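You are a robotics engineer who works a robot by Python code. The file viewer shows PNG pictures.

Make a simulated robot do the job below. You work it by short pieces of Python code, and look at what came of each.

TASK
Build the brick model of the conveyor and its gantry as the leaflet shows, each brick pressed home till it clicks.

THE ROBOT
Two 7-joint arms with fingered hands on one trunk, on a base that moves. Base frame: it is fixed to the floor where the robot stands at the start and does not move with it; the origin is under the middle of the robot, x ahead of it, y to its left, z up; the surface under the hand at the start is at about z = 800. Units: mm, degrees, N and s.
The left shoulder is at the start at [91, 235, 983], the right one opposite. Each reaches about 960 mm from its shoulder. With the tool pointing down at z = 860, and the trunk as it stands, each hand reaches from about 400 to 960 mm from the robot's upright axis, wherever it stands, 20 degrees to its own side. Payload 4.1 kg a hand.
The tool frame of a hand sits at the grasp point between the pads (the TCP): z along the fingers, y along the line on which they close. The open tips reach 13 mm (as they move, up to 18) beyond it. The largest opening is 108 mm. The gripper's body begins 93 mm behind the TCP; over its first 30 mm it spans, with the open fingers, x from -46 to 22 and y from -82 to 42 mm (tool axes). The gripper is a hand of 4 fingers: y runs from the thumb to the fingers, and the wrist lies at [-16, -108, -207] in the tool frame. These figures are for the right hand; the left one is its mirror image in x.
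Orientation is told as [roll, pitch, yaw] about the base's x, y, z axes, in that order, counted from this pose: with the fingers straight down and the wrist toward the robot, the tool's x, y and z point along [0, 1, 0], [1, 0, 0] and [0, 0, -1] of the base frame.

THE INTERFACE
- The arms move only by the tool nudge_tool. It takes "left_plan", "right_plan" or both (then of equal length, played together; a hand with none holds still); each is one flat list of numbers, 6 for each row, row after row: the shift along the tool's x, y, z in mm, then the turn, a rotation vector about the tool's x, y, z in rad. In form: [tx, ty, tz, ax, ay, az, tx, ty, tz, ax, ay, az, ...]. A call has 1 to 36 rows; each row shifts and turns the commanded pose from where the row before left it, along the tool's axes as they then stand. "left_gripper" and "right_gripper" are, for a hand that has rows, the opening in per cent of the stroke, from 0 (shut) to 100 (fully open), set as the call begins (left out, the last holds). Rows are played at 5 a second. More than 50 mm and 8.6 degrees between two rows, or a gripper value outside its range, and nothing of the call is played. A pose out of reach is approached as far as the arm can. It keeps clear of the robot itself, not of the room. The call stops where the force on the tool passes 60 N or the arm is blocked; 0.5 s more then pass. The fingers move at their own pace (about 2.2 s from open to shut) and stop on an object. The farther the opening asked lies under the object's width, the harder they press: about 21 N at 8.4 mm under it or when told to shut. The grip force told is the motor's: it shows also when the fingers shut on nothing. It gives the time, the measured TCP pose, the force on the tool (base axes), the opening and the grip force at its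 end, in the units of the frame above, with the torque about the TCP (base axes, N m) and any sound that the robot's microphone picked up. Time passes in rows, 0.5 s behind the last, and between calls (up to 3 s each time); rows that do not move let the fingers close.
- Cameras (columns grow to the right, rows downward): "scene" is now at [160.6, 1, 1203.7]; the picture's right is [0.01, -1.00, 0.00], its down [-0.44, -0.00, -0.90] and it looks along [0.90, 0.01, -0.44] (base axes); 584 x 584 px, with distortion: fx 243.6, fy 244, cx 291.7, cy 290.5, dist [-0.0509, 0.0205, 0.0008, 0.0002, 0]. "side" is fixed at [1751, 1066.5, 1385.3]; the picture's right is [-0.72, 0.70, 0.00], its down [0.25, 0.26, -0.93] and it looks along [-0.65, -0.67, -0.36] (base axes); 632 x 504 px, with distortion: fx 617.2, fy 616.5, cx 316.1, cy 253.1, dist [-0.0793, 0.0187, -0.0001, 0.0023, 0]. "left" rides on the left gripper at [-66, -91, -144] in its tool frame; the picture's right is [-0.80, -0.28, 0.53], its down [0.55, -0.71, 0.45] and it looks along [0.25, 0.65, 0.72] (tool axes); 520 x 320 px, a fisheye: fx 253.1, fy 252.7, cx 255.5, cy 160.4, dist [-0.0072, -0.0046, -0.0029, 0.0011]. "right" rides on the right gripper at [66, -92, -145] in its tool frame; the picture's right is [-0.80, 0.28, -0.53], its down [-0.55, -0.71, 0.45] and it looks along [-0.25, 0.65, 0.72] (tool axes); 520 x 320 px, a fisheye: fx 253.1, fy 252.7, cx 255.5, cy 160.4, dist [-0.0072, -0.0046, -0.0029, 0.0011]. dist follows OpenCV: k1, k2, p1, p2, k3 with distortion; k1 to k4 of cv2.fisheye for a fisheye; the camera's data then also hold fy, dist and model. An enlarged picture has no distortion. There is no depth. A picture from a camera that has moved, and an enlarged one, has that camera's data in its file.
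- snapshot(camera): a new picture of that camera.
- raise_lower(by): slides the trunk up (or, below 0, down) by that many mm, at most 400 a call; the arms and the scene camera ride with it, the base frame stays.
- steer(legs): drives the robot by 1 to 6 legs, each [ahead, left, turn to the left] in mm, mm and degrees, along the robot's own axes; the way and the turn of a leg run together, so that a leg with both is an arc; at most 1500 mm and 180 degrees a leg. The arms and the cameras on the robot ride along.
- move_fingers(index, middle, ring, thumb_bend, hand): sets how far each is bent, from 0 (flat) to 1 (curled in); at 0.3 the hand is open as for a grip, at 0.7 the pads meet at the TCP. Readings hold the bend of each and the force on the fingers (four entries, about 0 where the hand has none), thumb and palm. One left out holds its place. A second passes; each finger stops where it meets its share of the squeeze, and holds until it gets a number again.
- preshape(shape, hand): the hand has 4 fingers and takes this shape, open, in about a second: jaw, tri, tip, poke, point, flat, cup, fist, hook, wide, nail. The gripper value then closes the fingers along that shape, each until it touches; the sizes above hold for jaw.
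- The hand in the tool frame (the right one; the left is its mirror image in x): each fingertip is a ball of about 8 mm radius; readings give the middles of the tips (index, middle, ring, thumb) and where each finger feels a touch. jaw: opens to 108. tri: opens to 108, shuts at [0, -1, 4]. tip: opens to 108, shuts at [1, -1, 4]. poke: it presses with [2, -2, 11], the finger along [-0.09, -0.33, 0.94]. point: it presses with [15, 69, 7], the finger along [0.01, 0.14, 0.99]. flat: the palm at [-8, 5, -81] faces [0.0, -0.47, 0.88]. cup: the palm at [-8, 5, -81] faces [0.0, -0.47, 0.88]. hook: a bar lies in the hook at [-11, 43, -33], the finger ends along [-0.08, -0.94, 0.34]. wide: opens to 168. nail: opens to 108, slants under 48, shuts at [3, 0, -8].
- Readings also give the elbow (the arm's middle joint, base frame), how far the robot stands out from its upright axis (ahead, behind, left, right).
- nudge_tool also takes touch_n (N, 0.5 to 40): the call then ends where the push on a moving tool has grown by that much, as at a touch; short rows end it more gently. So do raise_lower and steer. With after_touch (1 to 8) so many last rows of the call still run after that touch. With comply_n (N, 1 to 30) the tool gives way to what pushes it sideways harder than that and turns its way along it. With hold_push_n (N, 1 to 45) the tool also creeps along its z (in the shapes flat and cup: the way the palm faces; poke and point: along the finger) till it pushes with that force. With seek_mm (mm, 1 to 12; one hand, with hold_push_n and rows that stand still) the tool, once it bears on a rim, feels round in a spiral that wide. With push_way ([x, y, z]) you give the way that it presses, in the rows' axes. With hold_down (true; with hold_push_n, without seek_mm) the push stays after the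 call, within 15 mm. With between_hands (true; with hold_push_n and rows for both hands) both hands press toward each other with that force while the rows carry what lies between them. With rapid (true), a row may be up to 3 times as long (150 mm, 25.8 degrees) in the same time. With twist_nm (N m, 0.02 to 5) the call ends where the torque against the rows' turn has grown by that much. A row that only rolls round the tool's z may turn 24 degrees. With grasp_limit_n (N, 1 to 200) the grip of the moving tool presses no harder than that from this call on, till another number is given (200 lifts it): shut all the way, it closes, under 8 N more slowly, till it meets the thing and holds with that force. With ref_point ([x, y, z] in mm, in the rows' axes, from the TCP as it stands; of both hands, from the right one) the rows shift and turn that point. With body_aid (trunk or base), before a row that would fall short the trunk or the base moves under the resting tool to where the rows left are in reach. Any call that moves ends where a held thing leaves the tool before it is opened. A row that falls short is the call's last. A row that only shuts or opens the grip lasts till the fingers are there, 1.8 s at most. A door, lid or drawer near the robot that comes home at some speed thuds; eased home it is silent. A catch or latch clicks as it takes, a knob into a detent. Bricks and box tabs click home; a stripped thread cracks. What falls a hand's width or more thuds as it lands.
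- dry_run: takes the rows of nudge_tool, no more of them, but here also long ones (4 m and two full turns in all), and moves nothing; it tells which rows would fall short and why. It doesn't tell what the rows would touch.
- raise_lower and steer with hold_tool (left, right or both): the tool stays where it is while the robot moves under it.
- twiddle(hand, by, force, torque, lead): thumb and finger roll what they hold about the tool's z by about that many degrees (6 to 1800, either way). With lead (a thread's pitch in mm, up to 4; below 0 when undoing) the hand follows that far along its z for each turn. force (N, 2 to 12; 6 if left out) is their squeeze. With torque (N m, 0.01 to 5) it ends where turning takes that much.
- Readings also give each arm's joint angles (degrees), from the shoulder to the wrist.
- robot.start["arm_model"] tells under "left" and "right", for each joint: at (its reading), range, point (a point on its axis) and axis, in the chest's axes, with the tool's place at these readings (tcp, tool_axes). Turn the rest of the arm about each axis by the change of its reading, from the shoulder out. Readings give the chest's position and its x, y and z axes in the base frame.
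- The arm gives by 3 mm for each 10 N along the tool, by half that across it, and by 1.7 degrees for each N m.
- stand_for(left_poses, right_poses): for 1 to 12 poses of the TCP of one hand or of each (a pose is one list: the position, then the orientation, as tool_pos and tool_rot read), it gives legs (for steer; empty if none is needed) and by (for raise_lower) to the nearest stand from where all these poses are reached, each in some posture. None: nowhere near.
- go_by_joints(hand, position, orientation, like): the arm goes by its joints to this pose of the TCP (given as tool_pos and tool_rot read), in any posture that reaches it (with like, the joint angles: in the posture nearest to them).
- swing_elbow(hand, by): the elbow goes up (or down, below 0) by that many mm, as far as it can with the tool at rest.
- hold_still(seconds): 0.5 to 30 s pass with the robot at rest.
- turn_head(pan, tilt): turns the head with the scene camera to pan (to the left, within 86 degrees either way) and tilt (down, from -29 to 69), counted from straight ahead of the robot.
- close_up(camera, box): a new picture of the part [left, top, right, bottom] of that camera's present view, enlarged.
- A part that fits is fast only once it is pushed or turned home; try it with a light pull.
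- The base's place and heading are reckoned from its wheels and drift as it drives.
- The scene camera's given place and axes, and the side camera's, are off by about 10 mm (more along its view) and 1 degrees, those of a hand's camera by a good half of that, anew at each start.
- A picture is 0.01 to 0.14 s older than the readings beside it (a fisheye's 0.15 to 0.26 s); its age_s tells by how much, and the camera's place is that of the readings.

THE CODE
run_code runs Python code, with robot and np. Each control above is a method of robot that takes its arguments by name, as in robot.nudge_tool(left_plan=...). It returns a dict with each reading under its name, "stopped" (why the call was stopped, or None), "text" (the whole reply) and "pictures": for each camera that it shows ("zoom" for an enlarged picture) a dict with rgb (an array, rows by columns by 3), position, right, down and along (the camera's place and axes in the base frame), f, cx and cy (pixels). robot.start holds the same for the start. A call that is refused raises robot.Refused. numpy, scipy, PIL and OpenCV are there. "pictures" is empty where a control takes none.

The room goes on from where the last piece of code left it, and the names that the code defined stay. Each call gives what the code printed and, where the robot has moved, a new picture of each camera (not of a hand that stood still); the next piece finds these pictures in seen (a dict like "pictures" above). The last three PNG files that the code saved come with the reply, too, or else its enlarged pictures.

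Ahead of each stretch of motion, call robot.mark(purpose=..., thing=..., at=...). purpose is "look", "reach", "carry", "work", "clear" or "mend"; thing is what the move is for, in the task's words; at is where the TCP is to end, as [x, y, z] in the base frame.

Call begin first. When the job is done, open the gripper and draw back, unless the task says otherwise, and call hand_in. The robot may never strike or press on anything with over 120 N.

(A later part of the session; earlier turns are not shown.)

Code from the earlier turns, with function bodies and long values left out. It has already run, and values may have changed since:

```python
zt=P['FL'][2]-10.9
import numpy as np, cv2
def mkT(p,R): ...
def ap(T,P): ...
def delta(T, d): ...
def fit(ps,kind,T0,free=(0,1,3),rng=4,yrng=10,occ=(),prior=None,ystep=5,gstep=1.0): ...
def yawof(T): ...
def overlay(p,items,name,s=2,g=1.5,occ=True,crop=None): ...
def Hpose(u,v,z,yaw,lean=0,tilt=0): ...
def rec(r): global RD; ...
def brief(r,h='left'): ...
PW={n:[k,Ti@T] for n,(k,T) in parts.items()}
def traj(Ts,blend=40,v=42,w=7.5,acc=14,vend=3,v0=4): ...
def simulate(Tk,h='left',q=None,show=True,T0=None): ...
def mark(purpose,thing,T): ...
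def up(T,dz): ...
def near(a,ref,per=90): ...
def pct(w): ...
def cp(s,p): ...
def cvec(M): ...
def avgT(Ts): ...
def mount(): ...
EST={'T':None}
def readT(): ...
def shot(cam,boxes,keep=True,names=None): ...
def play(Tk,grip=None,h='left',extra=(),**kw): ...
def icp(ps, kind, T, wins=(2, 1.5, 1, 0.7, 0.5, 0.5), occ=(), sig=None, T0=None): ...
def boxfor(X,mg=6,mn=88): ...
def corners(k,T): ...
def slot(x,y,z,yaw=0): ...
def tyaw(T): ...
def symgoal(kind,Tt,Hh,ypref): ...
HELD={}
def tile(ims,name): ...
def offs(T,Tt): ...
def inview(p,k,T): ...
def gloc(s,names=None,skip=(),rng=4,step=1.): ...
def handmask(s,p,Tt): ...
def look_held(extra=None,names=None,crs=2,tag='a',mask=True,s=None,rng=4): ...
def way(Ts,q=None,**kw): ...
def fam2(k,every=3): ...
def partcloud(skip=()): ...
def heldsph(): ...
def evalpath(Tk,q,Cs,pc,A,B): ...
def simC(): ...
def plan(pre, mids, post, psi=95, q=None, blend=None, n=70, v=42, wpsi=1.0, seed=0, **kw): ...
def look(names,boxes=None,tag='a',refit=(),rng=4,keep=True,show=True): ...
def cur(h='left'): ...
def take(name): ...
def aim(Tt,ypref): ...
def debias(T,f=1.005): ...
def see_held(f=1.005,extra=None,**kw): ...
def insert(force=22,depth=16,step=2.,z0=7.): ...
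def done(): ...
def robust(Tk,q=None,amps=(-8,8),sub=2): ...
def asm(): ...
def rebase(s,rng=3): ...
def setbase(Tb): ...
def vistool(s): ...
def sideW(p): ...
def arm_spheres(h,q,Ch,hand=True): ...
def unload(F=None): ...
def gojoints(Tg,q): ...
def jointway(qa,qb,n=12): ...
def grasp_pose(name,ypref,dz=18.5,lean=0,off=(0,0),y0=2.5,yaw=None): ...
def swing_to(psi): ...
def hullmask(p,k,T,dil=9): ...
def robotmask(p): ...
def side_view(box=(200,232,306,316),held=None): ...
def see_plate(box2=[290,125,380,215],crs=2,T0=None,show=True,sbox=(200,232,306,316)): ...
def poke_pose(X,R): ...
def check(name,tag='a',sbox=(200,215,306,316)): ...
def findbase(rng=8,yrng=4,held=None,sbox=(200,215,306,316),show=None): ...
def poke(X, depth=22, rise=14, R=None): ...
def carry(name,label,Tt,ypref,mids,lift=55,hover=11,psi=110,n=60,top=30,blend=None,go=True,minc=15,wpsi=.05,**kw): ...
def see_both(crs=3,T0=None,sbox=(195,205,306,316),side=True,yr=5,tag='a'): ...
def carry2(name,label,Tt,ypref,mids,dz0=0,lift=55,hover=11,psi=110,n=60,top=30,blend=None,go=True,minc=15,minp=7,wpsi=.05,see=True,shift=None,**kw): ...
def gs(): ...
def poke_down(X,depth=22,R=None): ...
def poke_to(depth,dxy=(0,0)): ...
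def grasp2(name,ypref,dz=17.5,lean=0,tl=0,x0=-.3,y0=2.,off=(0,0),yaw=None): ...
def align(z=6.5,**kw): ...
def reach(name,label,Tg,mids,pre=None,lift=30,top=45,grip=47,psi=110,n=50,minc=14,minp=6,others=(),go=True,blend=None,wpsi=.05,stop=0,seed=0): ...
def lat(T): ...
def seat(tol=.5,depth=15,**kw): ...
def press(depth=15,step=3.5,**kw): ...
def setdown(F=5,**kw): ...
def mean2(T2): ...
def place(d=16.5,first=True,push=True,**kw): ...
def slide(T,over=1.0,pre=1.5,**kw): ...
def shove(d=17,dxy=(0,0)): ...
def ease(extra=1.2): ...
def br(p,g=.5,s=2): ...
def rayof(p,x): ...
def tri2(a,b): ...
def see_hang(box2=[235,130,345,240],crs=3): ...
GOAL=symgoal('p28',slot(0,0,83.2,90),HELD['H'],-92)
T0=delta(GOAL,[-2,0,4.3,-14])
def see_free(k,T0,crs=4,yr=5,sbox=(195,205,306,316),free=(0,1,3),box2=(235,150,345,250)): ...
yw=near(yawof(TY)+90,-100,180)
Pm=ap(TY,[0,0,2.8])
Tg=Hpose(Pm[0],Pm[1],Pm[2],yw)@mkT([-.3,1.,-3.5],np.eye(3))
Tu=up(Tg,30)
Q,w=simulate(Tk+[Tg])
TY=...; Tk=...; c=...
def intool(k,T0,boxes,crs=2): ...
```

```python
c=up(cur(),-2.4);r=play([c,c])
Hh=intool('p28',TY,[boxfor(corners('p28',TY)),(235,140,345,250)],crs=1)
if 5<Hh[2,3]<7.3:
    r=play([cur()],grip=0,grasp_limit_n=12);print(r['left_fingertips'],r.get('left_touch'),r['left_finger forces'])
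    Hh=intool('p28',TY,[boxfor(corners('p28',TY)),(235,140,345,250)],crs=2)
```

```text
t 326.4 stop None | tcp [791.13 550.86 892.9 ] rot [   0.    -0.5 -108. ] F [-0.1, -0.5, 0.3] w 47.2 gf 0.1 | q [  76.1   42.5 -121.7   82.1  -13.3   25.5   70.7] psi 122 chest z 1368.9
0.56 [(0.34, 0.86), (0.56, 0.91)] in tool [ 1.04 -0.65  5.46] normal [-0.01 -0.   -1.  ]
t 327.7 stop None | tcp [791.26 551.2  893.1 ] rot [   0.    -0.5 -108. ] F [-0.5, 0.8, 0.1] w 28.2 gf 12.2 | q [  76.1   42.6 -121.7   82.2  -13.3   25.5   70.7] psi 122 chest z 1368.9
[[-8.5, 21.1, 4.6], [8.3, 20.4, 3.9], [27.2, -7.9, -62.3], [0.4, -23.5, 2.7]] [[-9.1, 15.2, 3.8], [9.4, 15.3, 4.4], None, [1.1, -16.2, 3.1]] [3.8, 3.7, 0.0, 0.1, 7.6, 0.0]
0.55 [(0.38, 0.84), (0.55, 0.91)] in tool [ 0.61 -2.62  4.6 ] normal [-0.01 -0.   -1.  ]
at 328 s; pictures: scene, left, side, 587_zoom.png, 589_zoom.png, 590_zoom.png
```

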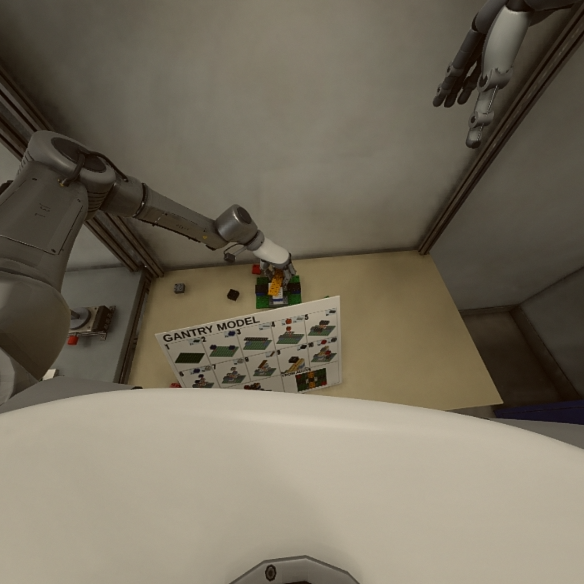

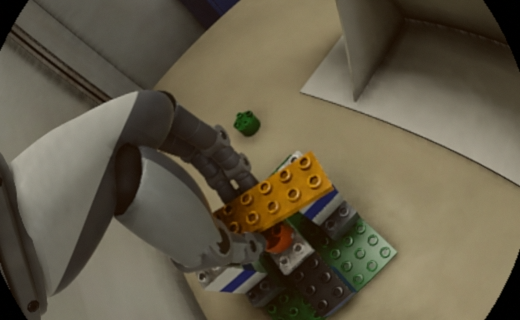

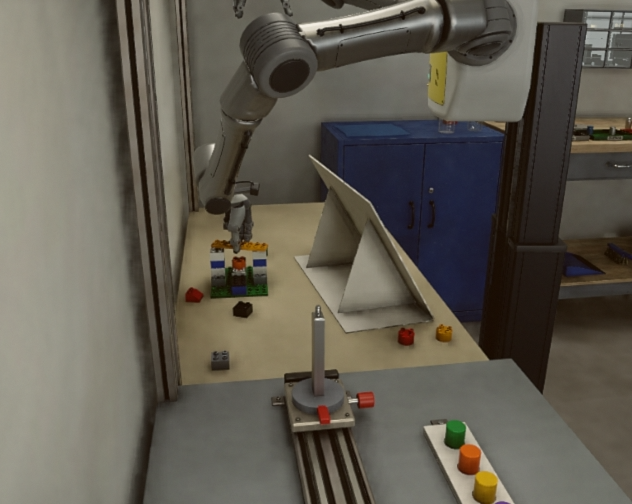

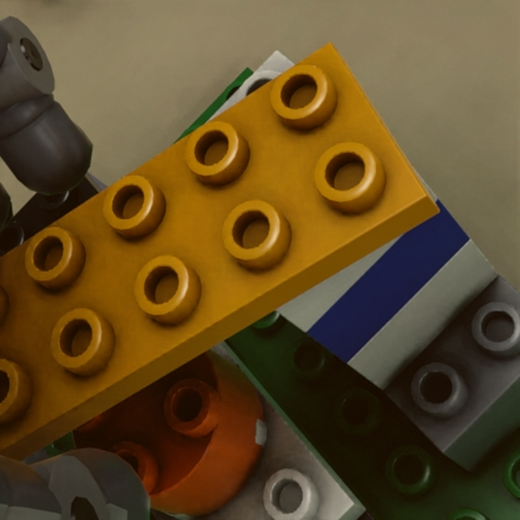

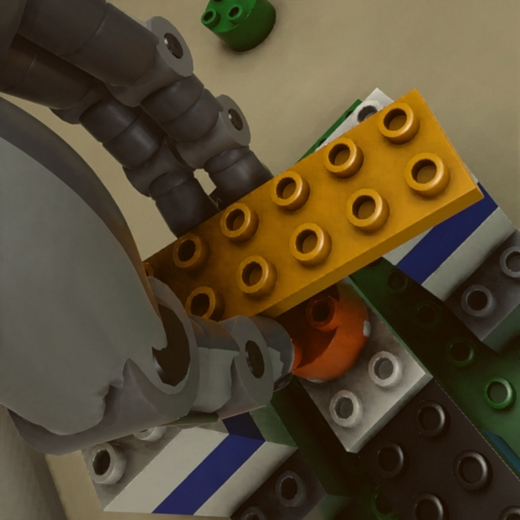

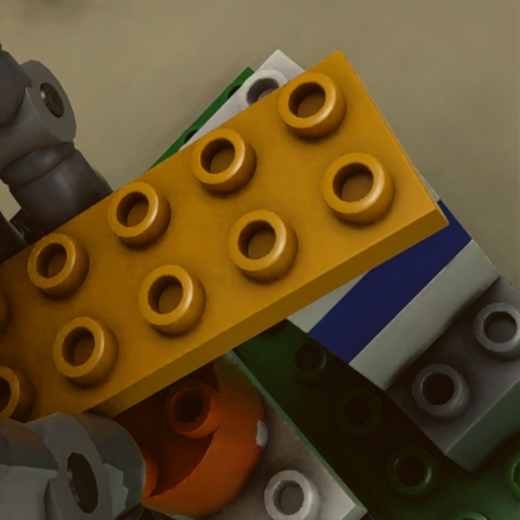

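```python
PW.pop('yellowP');HELD.clear();HELD.update(name='yellowP',kind='p28',H=Hh,label='yellow 2x8 plate');Tp=aim(slot(0,0,83.2,90),-92);c=cur()
print(Tp[:3,3],tyaw(Tp),c[:3,3]);Ta=up(Tp,9);c1=up(c,Ta[2,3]-c[2,3])
mark('mend','yellow 2x8 plate',Tp)
r=play([up(c,2),c1]+traj([c1,Ta],v=3,w=4.5,acc=2,v0=2,vend=1)+[up(Tp,7.5),up(Tp,6.5),up(Tp,6.5)]);print(r.get('left_touch'),r['left_finger forces'])
T2=see_plate(box2=[235,140,345,250],sbox=(195,205,306,316));print(lat(T2),HELD['H'][:3,3])
```

```text
[797.16 553.99 888.88] -91.21166560449228 [793.28 552.79 894.39]
t 330.2 stop None | tcp [796.71 551.62 892.6 ] rot [  0.    0.3 -91.4] F [0.0, 0.0, 0.5] w 26.1 gf 12.2 | q [  75.8   45.1 -121.9   89.   -10.4   11.    80. ] psi 122 chest z 1368.9
[[-10.0, 14.4, 3.6], [8.5, 15.1, 3.7], None, [1.0, -17.7, 2.9]] [5.5, 5.4, 0.0, 0.0, 10.9, 0.0]
 loc (np.float64(0.51), [('base', 0.44, 0.67), ('blue2', 0.32, 0.83), ('blackP', 0.38, 0.74), ('whiteP', 0.36, 0.89), ('orange', 0.42, 0.58), ('greyL1', 0.27, 0.88), ('greyL2', 0.51, 0.85), ('white2', 0.74, 0.88), ('white4', 0.18, 0.97), ('blue3', 0.2, 0.88), ('white3', 0.65, 0.92), ('base', 0.45, 0.76), ('blue2', 0.66, 0.92), ('blackP', 0.42, 0.75), ('whiteP', 0.28, 0.85), ('orange', 0.47, 0.59), ('greyL1', 0.28, 0.82), ('greyL2', 0.6, 0.84), ('white2', 0.72, 0.77), ('white4', 0.19, 0.95), ('blue3', 0.23, 0.91), ('white3', 0.54, 0.79), ('base', 0.53, 0.69), ('blackP', 0.22, 0.82), ('whiteP', 0.49, 0.9), ('orange', 0.59, 0.72), ('greyL2', 0.5, 0.85), ('white2', 0.52, 0.91), ('blue3', 0.19, 0.97), ('white3', 0.88, 0.87)])
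 side (np.float64(0.45), [('base', 0.46, 0.76), ('blue2', 0.69, 0.72), ('blue4', 0.49, 0.69), ('blackP', 0.51, 0.72), ('whiteP', 0.5, 0.74), ('orange', 0.57, 0.56), ('greyL1', 0.41, 0.56), ('greyL2', 0.29, 0.81), ('white2', 0.26, 0.85), ('white4', 0.38, 0.79), ('blue1', 0.32, 0.91), ('blue3', 0.26, 0.92), ('white1', 0.47, 0.86), ('white3', 0.46, 0.83)])
0.51 [(0.34, 0.85), (0.56, 0.92), (0.43, 0.65)] ('offset', array([-0.76,  2.29,  4.89]), 'rot', array([-1.16,  0.82,  0.2 ])) vis-read [1.61 1.92 0.19]
[ 0.69 -2.32  4.89] [ 0.14 -0.72  3.62]
at 330 s; pictures: scene, left, side, a.png
```

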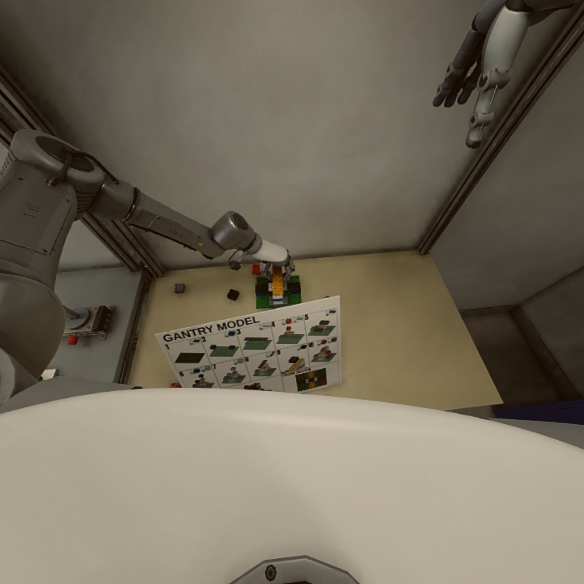

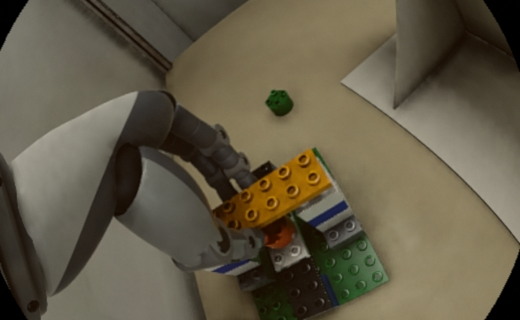

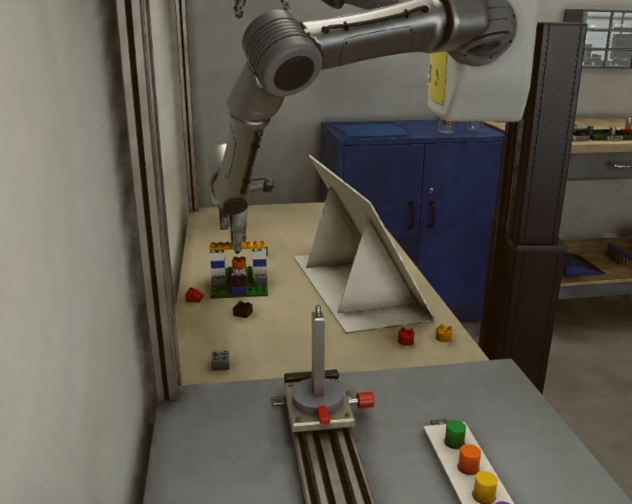

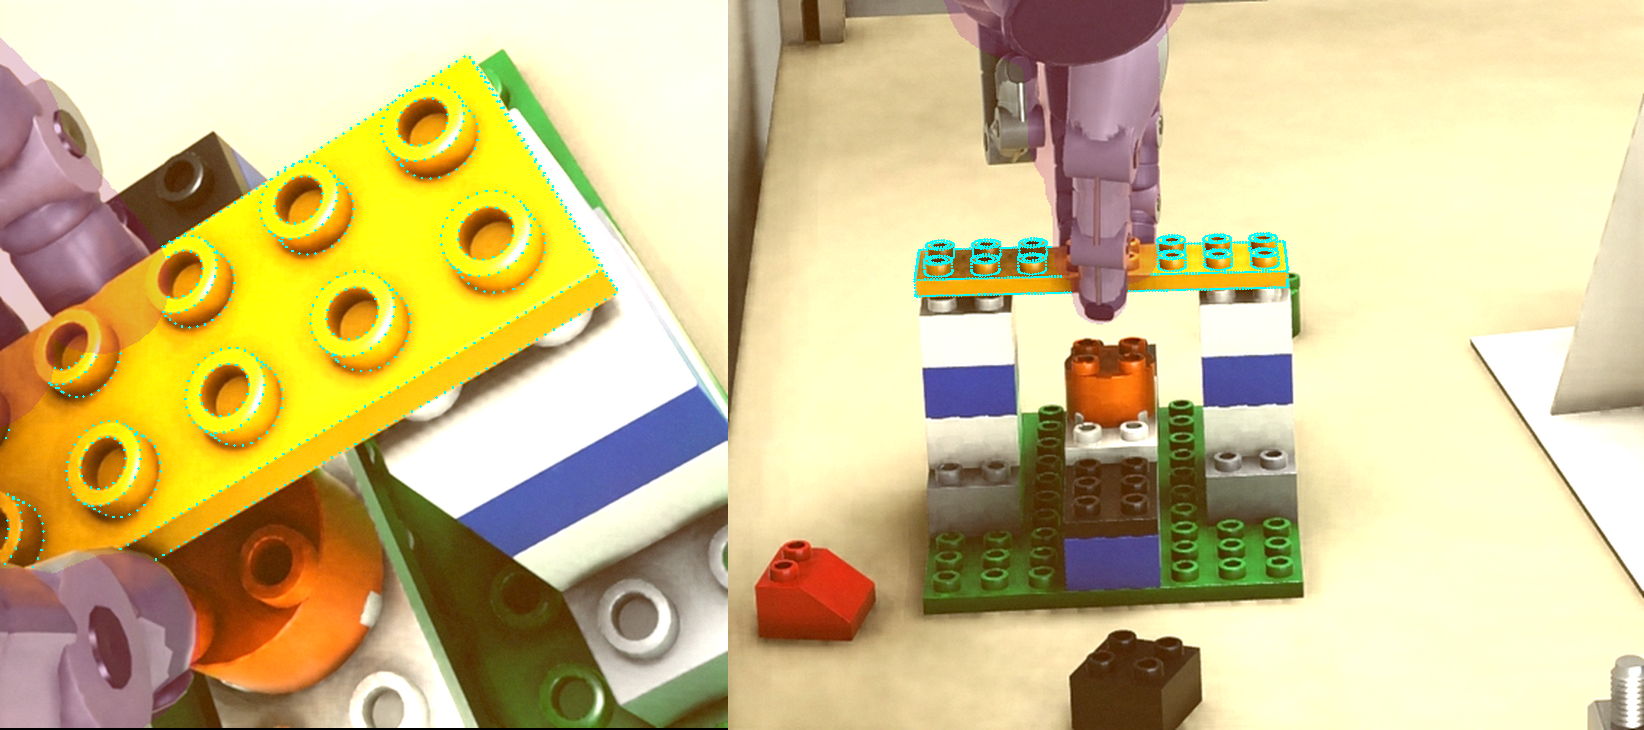

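```python
import contextlib,io
def seeP(**kw):
    b=io.StringIO()
    with contextlib.redirect_stdout(b): T=see_plate(box2=[235,140,345,250],sbox=(195,205,306,316),**kw)
    print(b.getvalue().strip().split('\n')[-1]);print(' lat',lat(T),'in tool',HELD['H'][:3,3]);return T
Tp=HELD['goal']@np.linalg.inv(HELD['H']);c=cur();Tm=avgT([c,up(Tp,7.5)])
r=play([Tm,up(Tp,7),up(Tp,6.2),up(Tp,5.4),up(Tp,5.4)]);T2=seeP(show=False)
```

```text
t 331.7 stop None | tcp [795.   554.57 896.  ] rot [ -1.   -0.9 -91.3] F [-0.2, 0.4, -0.3] w 25.6 gf 12.4 | q [  74.6   46.1 -120.5   88.8  -10.1   12.6   79. ] psi 120 chest z 1368.9
0.51 [(0.32, 0.83), (0.53, 0.92), (0.4, 0.65)] ('offset', array([ 1.41, -0.35,  6.01]), 'rot', array([ 0.17, -0.43, -0.49])) vis-read [ 1.45  1.79 -1.82]
 lat [-1.39  0.4   6.01] in tool [ 0.   -0.7   3.88]
at 332 s; pictures: scene, left, side, 600_zoom.png, 601_zoom.png, 602_zoom.png
```

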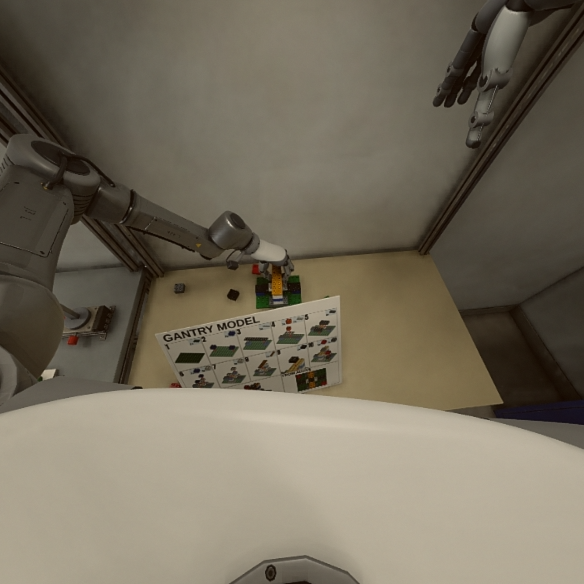

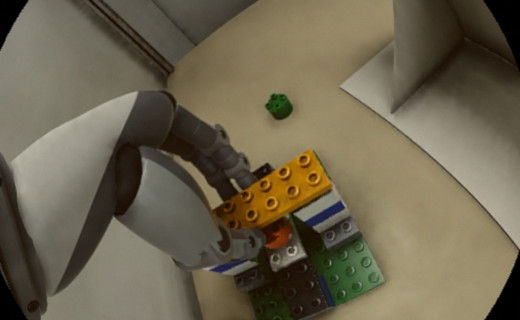

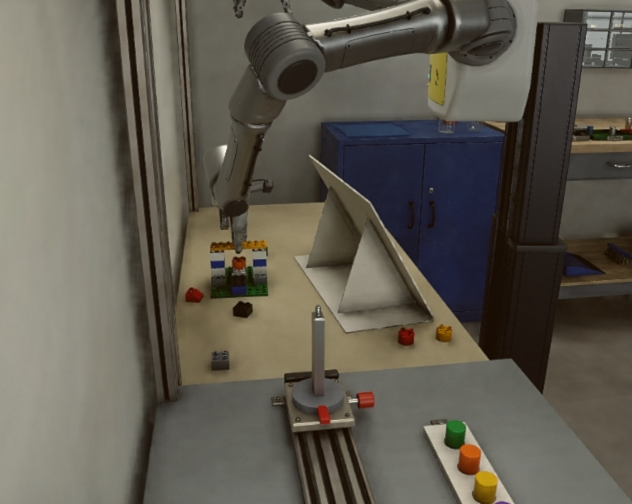

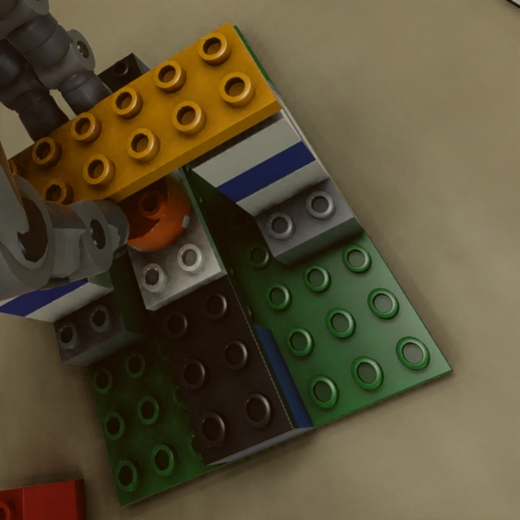

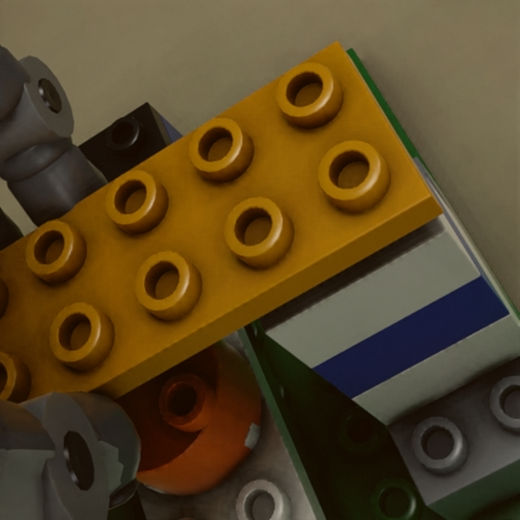

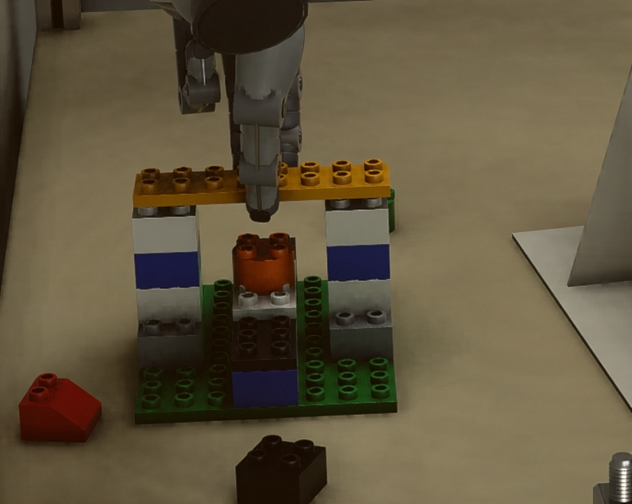

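```python
Tp=HELD['goal']@np.linalg.inv(HELD['H']);Tp[:2,3]+=lat(T2)[:2]*.25
r=play([up(Tp,z) for z in(5.8,5.3,4.5,3.6,2.6,1.6,.6,-.5)],touch_n=3);T2=seeP()
```

```text
t 333.7 stop stopped in row 7 (left hand): the force on the tool changed by as much as was asked; the commanded pose now lies on the row's line, as far along as the tool got | tcp [794.79 554.17 893.6 ] rot [ -0.6  -0.8 -91.4] F [-0.1, 0.1, 0.1] w 25.7 gf 12.1 | q [  74.2   45.9 -120.3   88.4  -10.2   12.3   78.7] psi 120 chest z 1368.9
   > stopped in row 7 (left hand): the force on the tool changed by as much as was asked; the commanded pose now lies on the row's line, as far along as the tool got
0.51 [(0.35, 0.83), (0.53, 0.92), (0.45, 0.64)] ('offset', array([ 0.03, -0.06,  3.42]), 'rot', array([-0.07,  0.07, -0.  ])) vis-read [ 2.95  1.67 -2.38]
 lat [-0.03  0.06  3.42] in tool [ 0.05 -0.87  3.5 ]
at 334 s; pictures: scene, side, a.png
```

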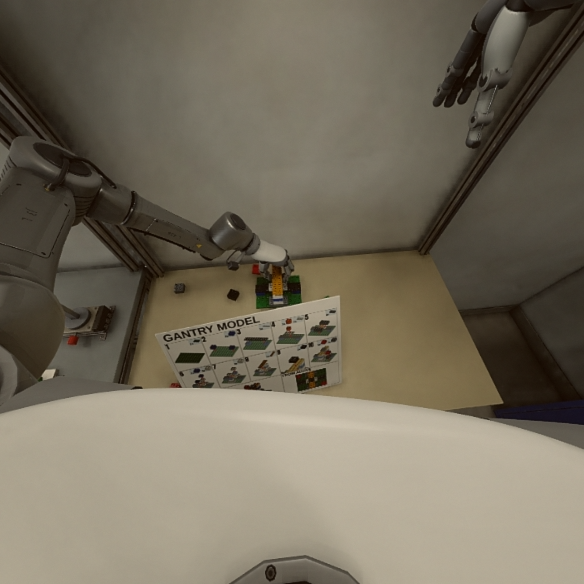

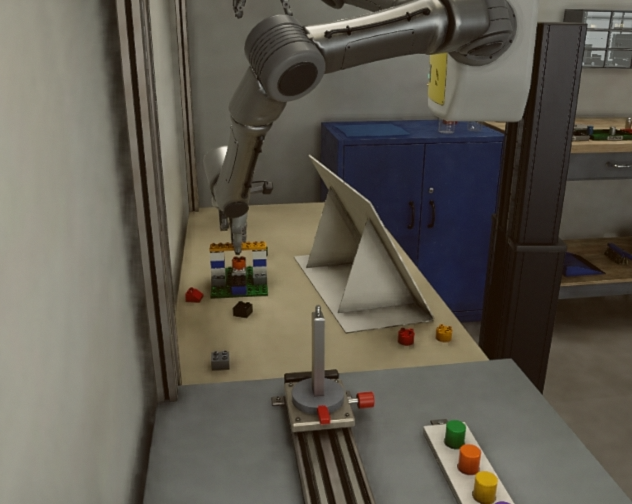

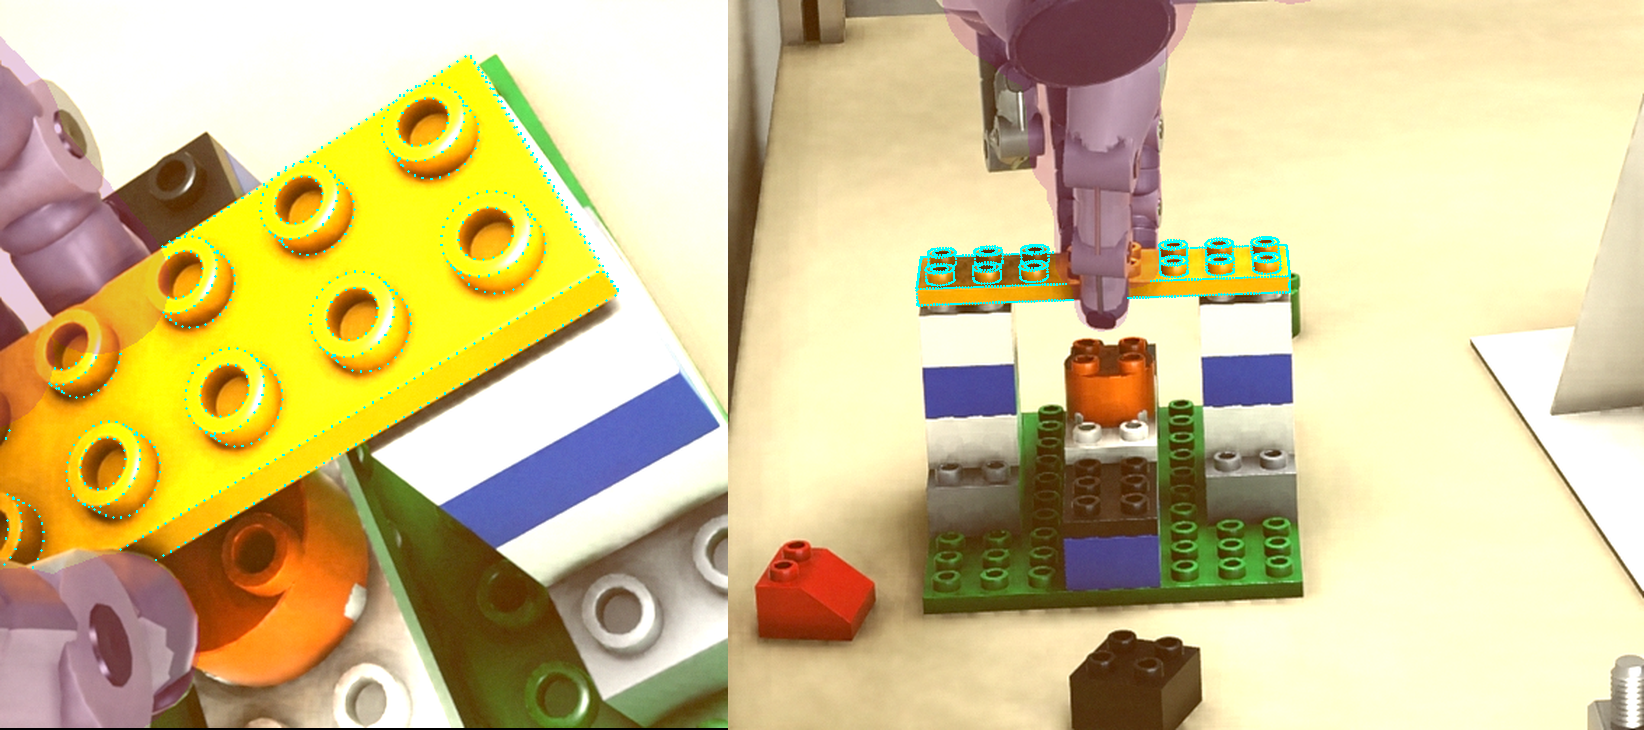

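```python
c=cur();G0=HELD['goal'].copy();X=ap(G0,[0,0,5.95+3.4]);Rp=Hpose(0,0,0,-91.5)[:3,:3];Tq=mkT(X+[0,0,8.9]-Rp@np.array([-2,-2.5,3.]),Rp);Tu=up(Tq,15)
mark('work','yellow 2x8 plate',Tq)
r=play([c,up(c,2),up(c,10),up(c,20),Tu],grip=pct(47),grasp_limit_n=200);done()
r=rec(robot.preshape(shape='poke',hand='left'));brief(r);print(r['left_fingertips'])
findbase(sbox=(195,205,306,316));check('yellowP',tag='c',sbox=(195,205,306,316))
```

```text
t 336.1 stop None | tcp [799.62 551.83 921.6 ] rot [  0.    0.1 -91.4] F [0.2, 0.6, 0.3] w 45.6 gf 0.0 | q [  79.2   47.  -122.9   91.9  -10.2   11.3   81.4] psi 123 chest z 1368.9
t 337.7 stop None | tcp [799.75 552.17 921.4 ] rot [  0.    0.1 -91.4] F [-0.2, 0.7, -0.1] w 0.0 gf 0.0 | q [  79.1   46.9 -122.9   91.8  -10.2   11.3   81.4] psi 123 chest z 1368.9
[[-2.1, 5.1, 5.7], [10.2, -4.3, -48.0], [27.2, -8.9, -52.7], [-6.6, 0.5, -40.9]]
 base shift [ 0.07 -0.38 -0.09] score 0.42
 side (np.float64(0.42), [('base', 0.46, 0.76), ('blue2', 0.61, 0.77), ('blue4', 0.38, 0.62), ('blackP', 0.49, 0.72), ('whiteP', 0.51, 0.76), ('orange', 0.52, 0.54), ('greyL1', 0.45, 0.54), ('greyL2', 0.3, 0.81), ('white2', 0.26, 0.9), ('white4', 0.34, 0.86), ('blue1', 0.27, 0.89), ('blue3', 0.2, 0.9), ('white1', 0.43, 0.83), ('white3', 0.41, 0.91), ('yellowP', 0.46, 0.31)])
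yellowP 0.5 [(0.32, 0.79), (0.4, 0.76), (0.42, 0.64)] ('offset', array([-0.01, -0.05,  3.44]), 'rot', array([ 0.19,  0.  , -0.01]))
at 338 s; pictures: scene, left, side, c.png
```

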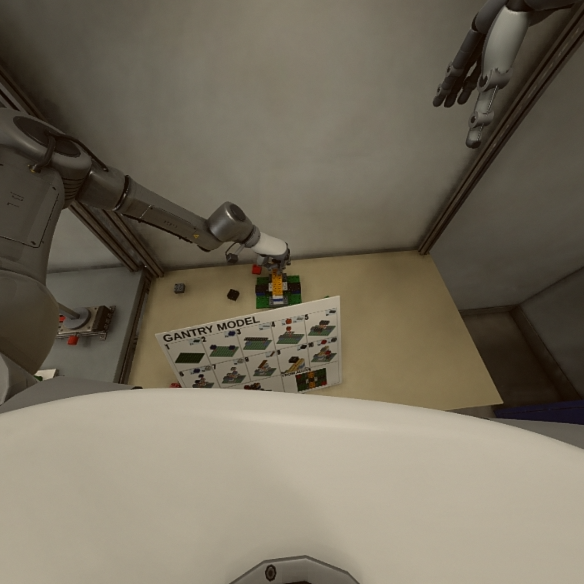

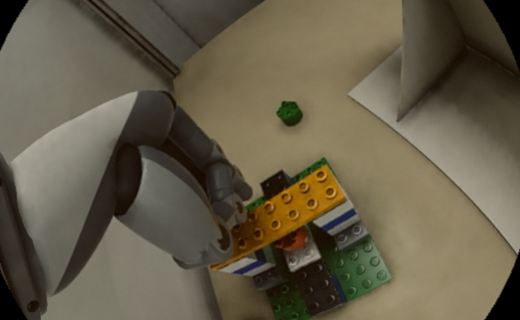

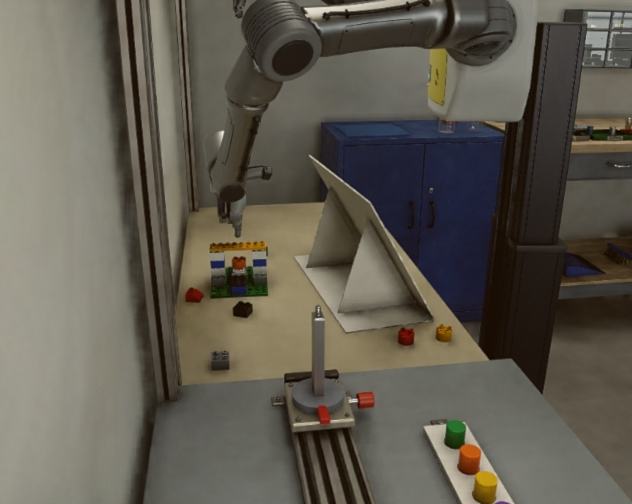

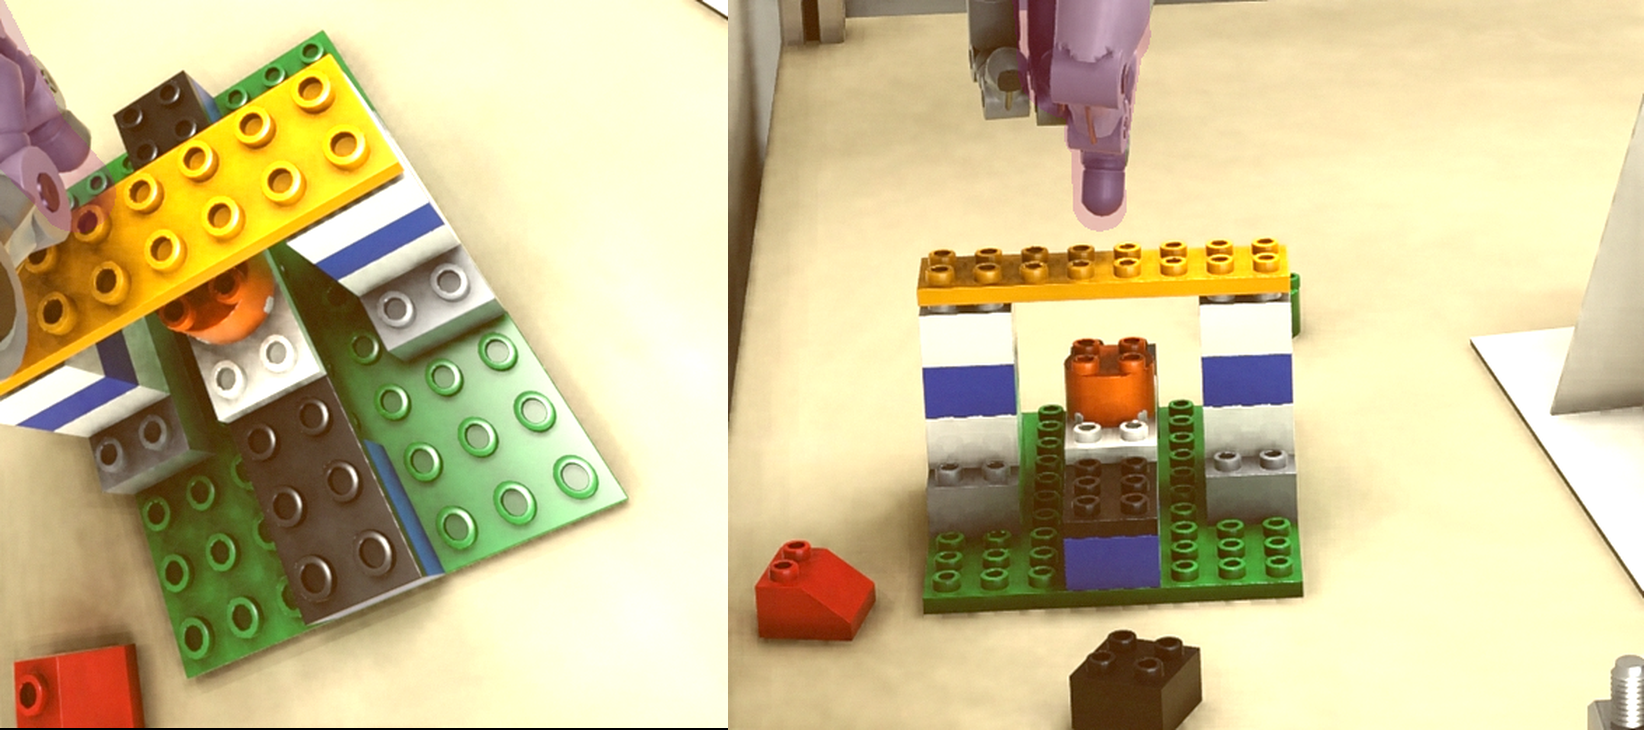

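```python
X=ap(PW['yellowP'][1],[0,0,5.95+3.4]);mark('work','yellow 2x8 plate',mkT(X+[0,0,8],np.eye(3)))
r=poke(X,depth=24.5,rise=24);print(r['left_fingertips'])
findbase(sbox=(195,205,306,316));check('yellowP',tag='c',sbox=(195,205,306,316))
```

```text
sim n 8 err 0.0 worst {'leaf': (129, 6), 'nb': (152, 7), 'wall': (96, 0)} q [  81.   47. -124.   93.  -10.   12.   82.] psi [123, 122, 122, 122, 122, 122, 123, 123, 123] maxdq 2.0
t 341.6 stop None | tcp [798.47 550.17 932.1 ] rot [ -0.1   0.1 -91.4] F [-0.5, 0.0, -1.1] w 0.0 gf 0.1 | q [  80.7   47.4 -123.6   93.2   -9.8   11.1   81.8] psi 123 chest z 1368.9
   > heard: click
[[-2.7, 1.2, 2.6], [10.2, -4.6, -51.2], [26.2, -8.2, -59.0], [-6.5, -3.2, -43.8]]
 base shift [-0.01  0.1   0.01] score 0.46
 side (np.float64(0.46), [('base', 0.46, 0.76), ('blue2', 0.63, 0.8), ('blue4', 0.56, 0.61), ('blackP', 0.51, 0.72), ('whiteP', 0.51, 0.74), ('orange', 0.53, 0.56), ('greyL1', 0.46, 0.56), ('greyL2', 0.27, 0.81), ('white2', 0.21, 0.86), ('white4', 0.32, 0.87), ('blue1', 0.24, 0.89), ('blue3', 0.27, 0.9), ('white1', 0.46, 0.82), ('white3', 0.49, 0.84), ('yellowP', 0.38, 0.67)])
yellowP 0.5 [(0.37, 0.8), (0.39, 0.77), (0.41, 0.65)] ('offset', array([ 0.  , -0.04,  0.03]), 'rot', array([ 0.35,  0.  , -0.01]))
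at 342 s; pictures: scene, left, side, c.png
```

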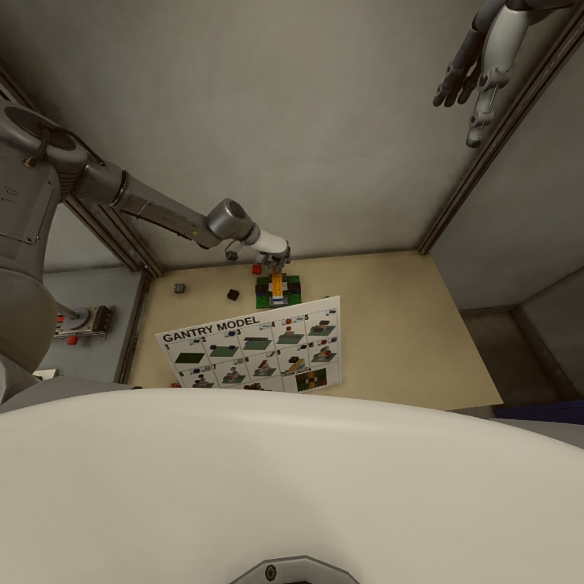

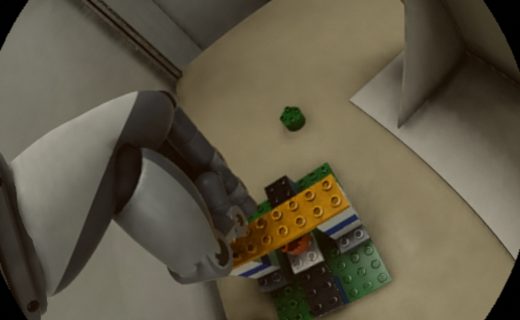

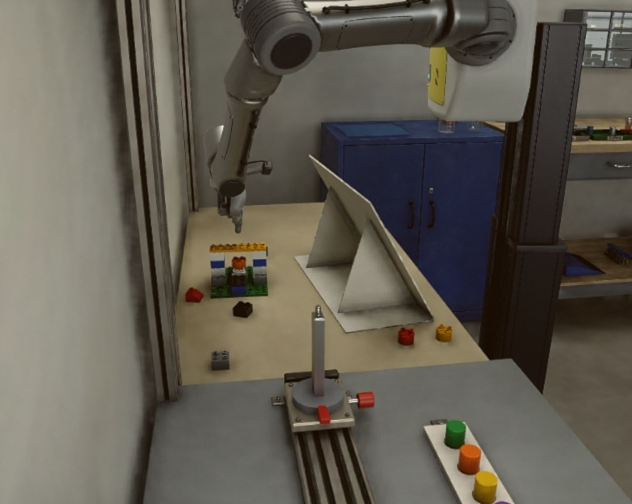

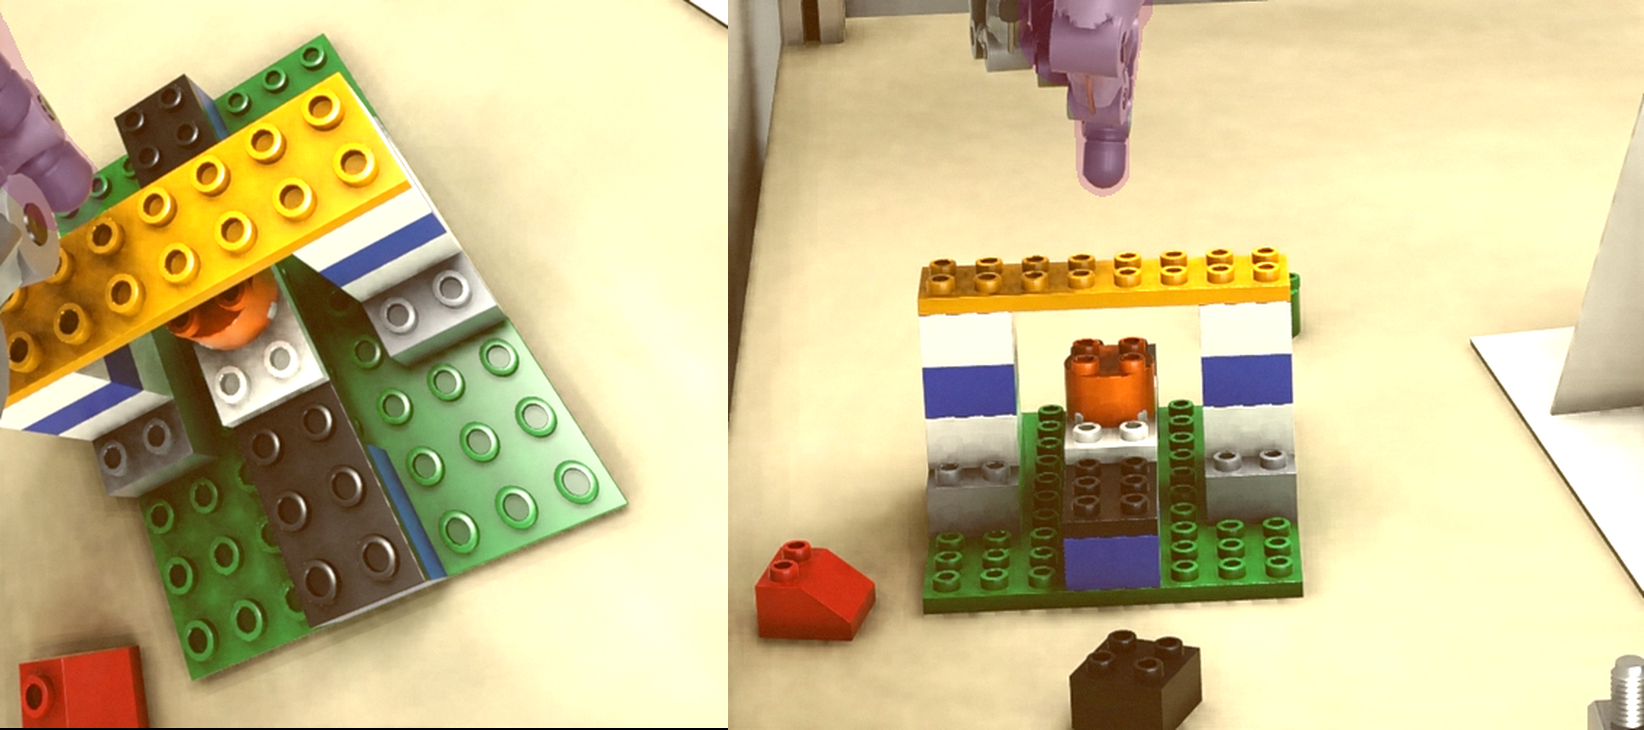

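```python
Tg=grasp2('black',-115,dz=17.5);mark('reach','black 2x2 brick',Tg)
r=rec(robot.preshape(shape='tri',hand='left'));brief(r)
Tk=reach('black','black 2x2 brick',Tg,[[797,670,zt+120,-105,0,0]],lift=0,top=50,psi=120,n=20,blend=[60,28],others=('base',))
```

```text
grasp black yaw -115.6 width 32 [794.21 717.02 818.59] z axis [ 0.  0. -1.]
t 342.5 stop None | tcp [798.09 550.02 932.2 ] rot [ -0.1   0.1 -91.5] F [0.6, 0.4, 0.6] w 101.7 gf 0.1 | q [  80.7   47.4 -123.6   93.2   -9.8   11.1   81.8] psi 123 chest z 1368.9
plan n 9 x [0. 0. 0. 0. 0. 0.] clear {'leaf': 132, 'nb': 110, 'wall': 59, 'parts': 21} err 0.0 psi 126 J6max 41 dq 7 q [  63.   51. -120.   71.  -15.   41.   50.]
 robust (leaf,nb,wall,psi,J6) [(130, 113, 59, 129, 39), (130, 108, 59, 124, 42)]
t 344.8 stop None | tcp [793.08 716.71 819.6 ] rot [  -0.2    0.1 -115.4] F [-0.1, -0.8, -0.9] w 44.6 gf 0.1 | q [  63.1   51.2 -119.5   70.5  -14.9   40.4   49.8] psi 126 chest z 1369.3
[[-9.3, 30.2, 4.7], [10.3, 30.8, 4.1], [26.8, -7.4, -58.8], [2.1, -30.8, 3.3]] None
  refit black [-0.01 -0.01] 0.09 [(0.51, 0.81), (0.3, 0.66)]
 loc (np.float64(0.34), [('black', 0.51, 0.75), ('black', 0.28, 0.6), ('base', 0.28, 0.43), ('greyL2', 0.33, 0.89), ('white2', 0.41, 0.5), ('blue3', 0.29, 0.96)]) vis-est [1.73 1.73 2.38] vis-read [2.86 2.04 1.37]
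 part in tool [-0.47  0.29 19.88] wanted [ 0.3  -1.99 17.5 ]
at 345 s; pictures: scene, left, side, 625_zoom.png, 626_zoom.png
```

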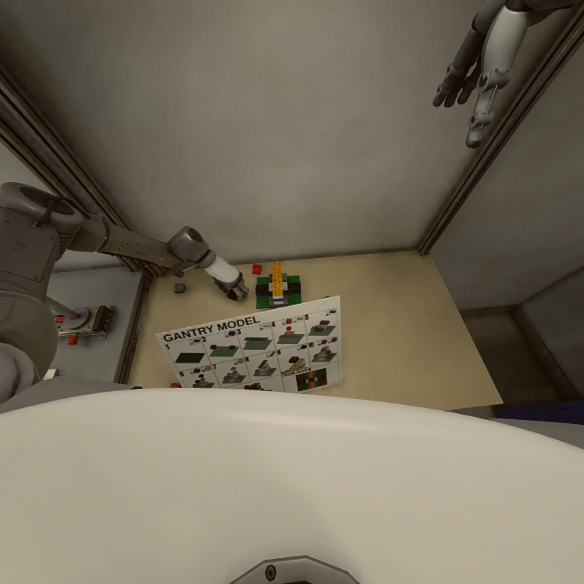

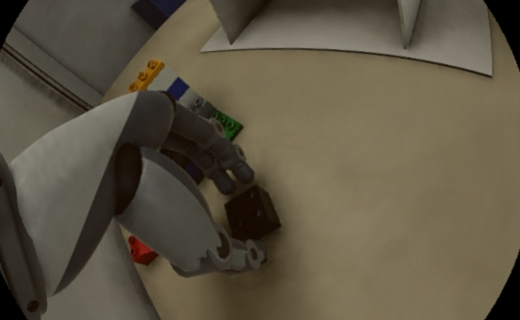

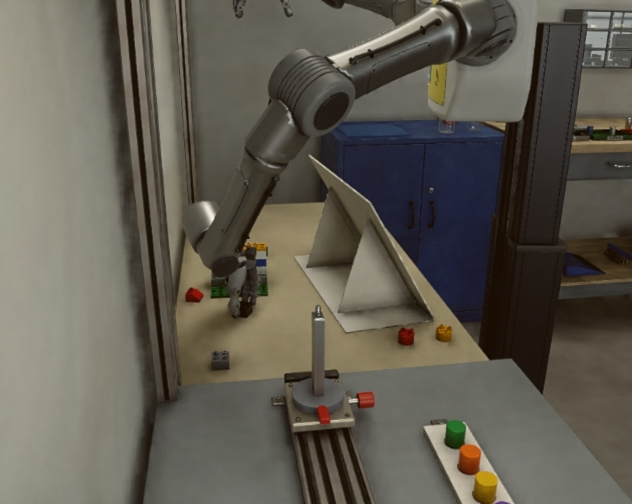

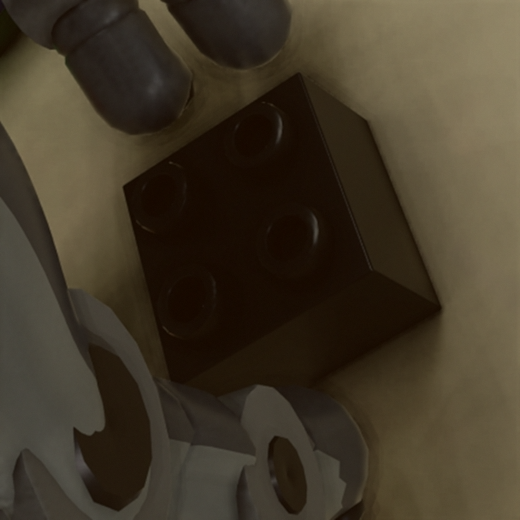

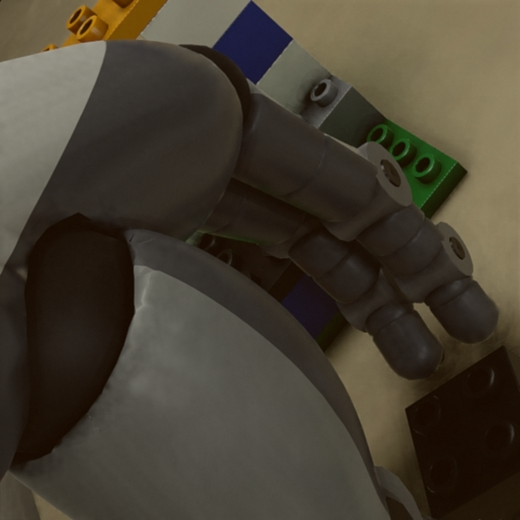

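```python
c=up(cur(),-2.2);r=play([c]*5,grip=0);print(r['left_fingertips'],r.get('left_touch'),r['left_finger forces'])
if 18<r['left_grip_width']<34:
    T2=carry2('black','black 2x2 brick',slot(0,0,89.6),-92,[[796,655,zt+135,-103,0,0]],top=28,lift=75,n=20,hover=9.5,psi=120,blend=[30,50,14])
```

```text
t 346.3 stop None | tcp [791.9  717.35 817.1 ] rot [  -0.1    0.2 -115.4] F [0.4, -0.5, -0.6] w 25.9 gf 21.0 | q [  62.9   51.2 -119.4   70.5  -15.    40.1   49.7] psi 126 chest z 1369.3
[[-8.6, 19.7, 4.3], [10.3, 21.4, 3.6], [27.6, -6.9, -63.7], [1.1, -20.7, 2.7]] [[-8.9, 16.3, 3.4], [9.7, 16.6, 3.7], None, [0.9, -16.0, 3.1]] [10.9, 9.1, 0.0, 0.0, 20.1, 0.0]
 in tool [-0.48  0.29 17.68]
 place at [798.37 556.63 908.37] yaw -91.8
plan n 10 x [ 0.   0.   0.   0.   0.  -0.1] clear {'leaf': 129, 'nb': 105, 'wall': 57, 'parts': 23} err 0.0 psi 122 J6max 41 dq 7 q [  78.   47. -122.   91.  -12.   12.   82.]
 robust (leaf,nb,wall,psi,J6) [(129, 108, 57, 124, 11), (129, 103, 58, 121, 14)]
t 349.2 stop None | tcp [794.52 552.64 916.4 ] rot [  0.2   0.3 -91.9] F [-0.8, 0.4, 0.5] w 24.5 gf 20.9 | q [  78.3   46.9 -122.4   91.6  -12.5   11.5   82.5] psi 122 chest z 1369.7
   !! off by [-3.85 -3.98 -1.47]
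[9.9, 10.0, 0.0, 0.0, 20.0, 0.1] [[-9.1, 15.6, 4.3], [9.4, 16.2, 3.8], None, [1.1, -15.6, 3.1]]
 loc 0.51 [0.75, 0.93, 0.86, 0.89, 0.71, 0.89, 0.94, 0.76, 0.95, 0.63, 0.71, 0.86, 0.53, 0.8, 0.84, 0.83, 0.94, 0.9, 0.91, 0.92, 0.83, 0.85] vis-est [-0.32  0.14  0.39] vis-read [ 1.88  2.44 -1.11]
 hand 0.4 [(0.48, 0.84)] ('offset', array([1.01, 0.82, 9.6 ]), 'rot', array([-0.85,  0.45, -1.59]))
 side (np.float64(0.45), [('base', 0.46, 0.76), ('blue2', 0.63, 0.81), ('blue4', 0.57, 0.59), ('blackP', 0.5, 0.72), ('whiteP', 0.51, 0.7), ('orange', 0.54, 0.54), ('greyL1', 0.48, 0.54), ('greyL2', 0.27, 0.81), ('white2', 0.19, 0.86), ('white4', 0.27, 0.81), ('blue1', 0.24, 0.89), ('blue3', 0.27, 0.88), ('white1', 0.5, 0.83), ('white3', 0.52, 0.84), ('yellowP', 0.38, 0.65)])
 both [(0.48, 0.84), (0.33, 0.72)] ('offset', array([1.11, 0.73, 9.84]), 'rot', array([-0.74,  0.49, -1.62]))
 in tool [ 0.38 -0.4  15.01]
at 349 s; pictures: scene, left, side
```

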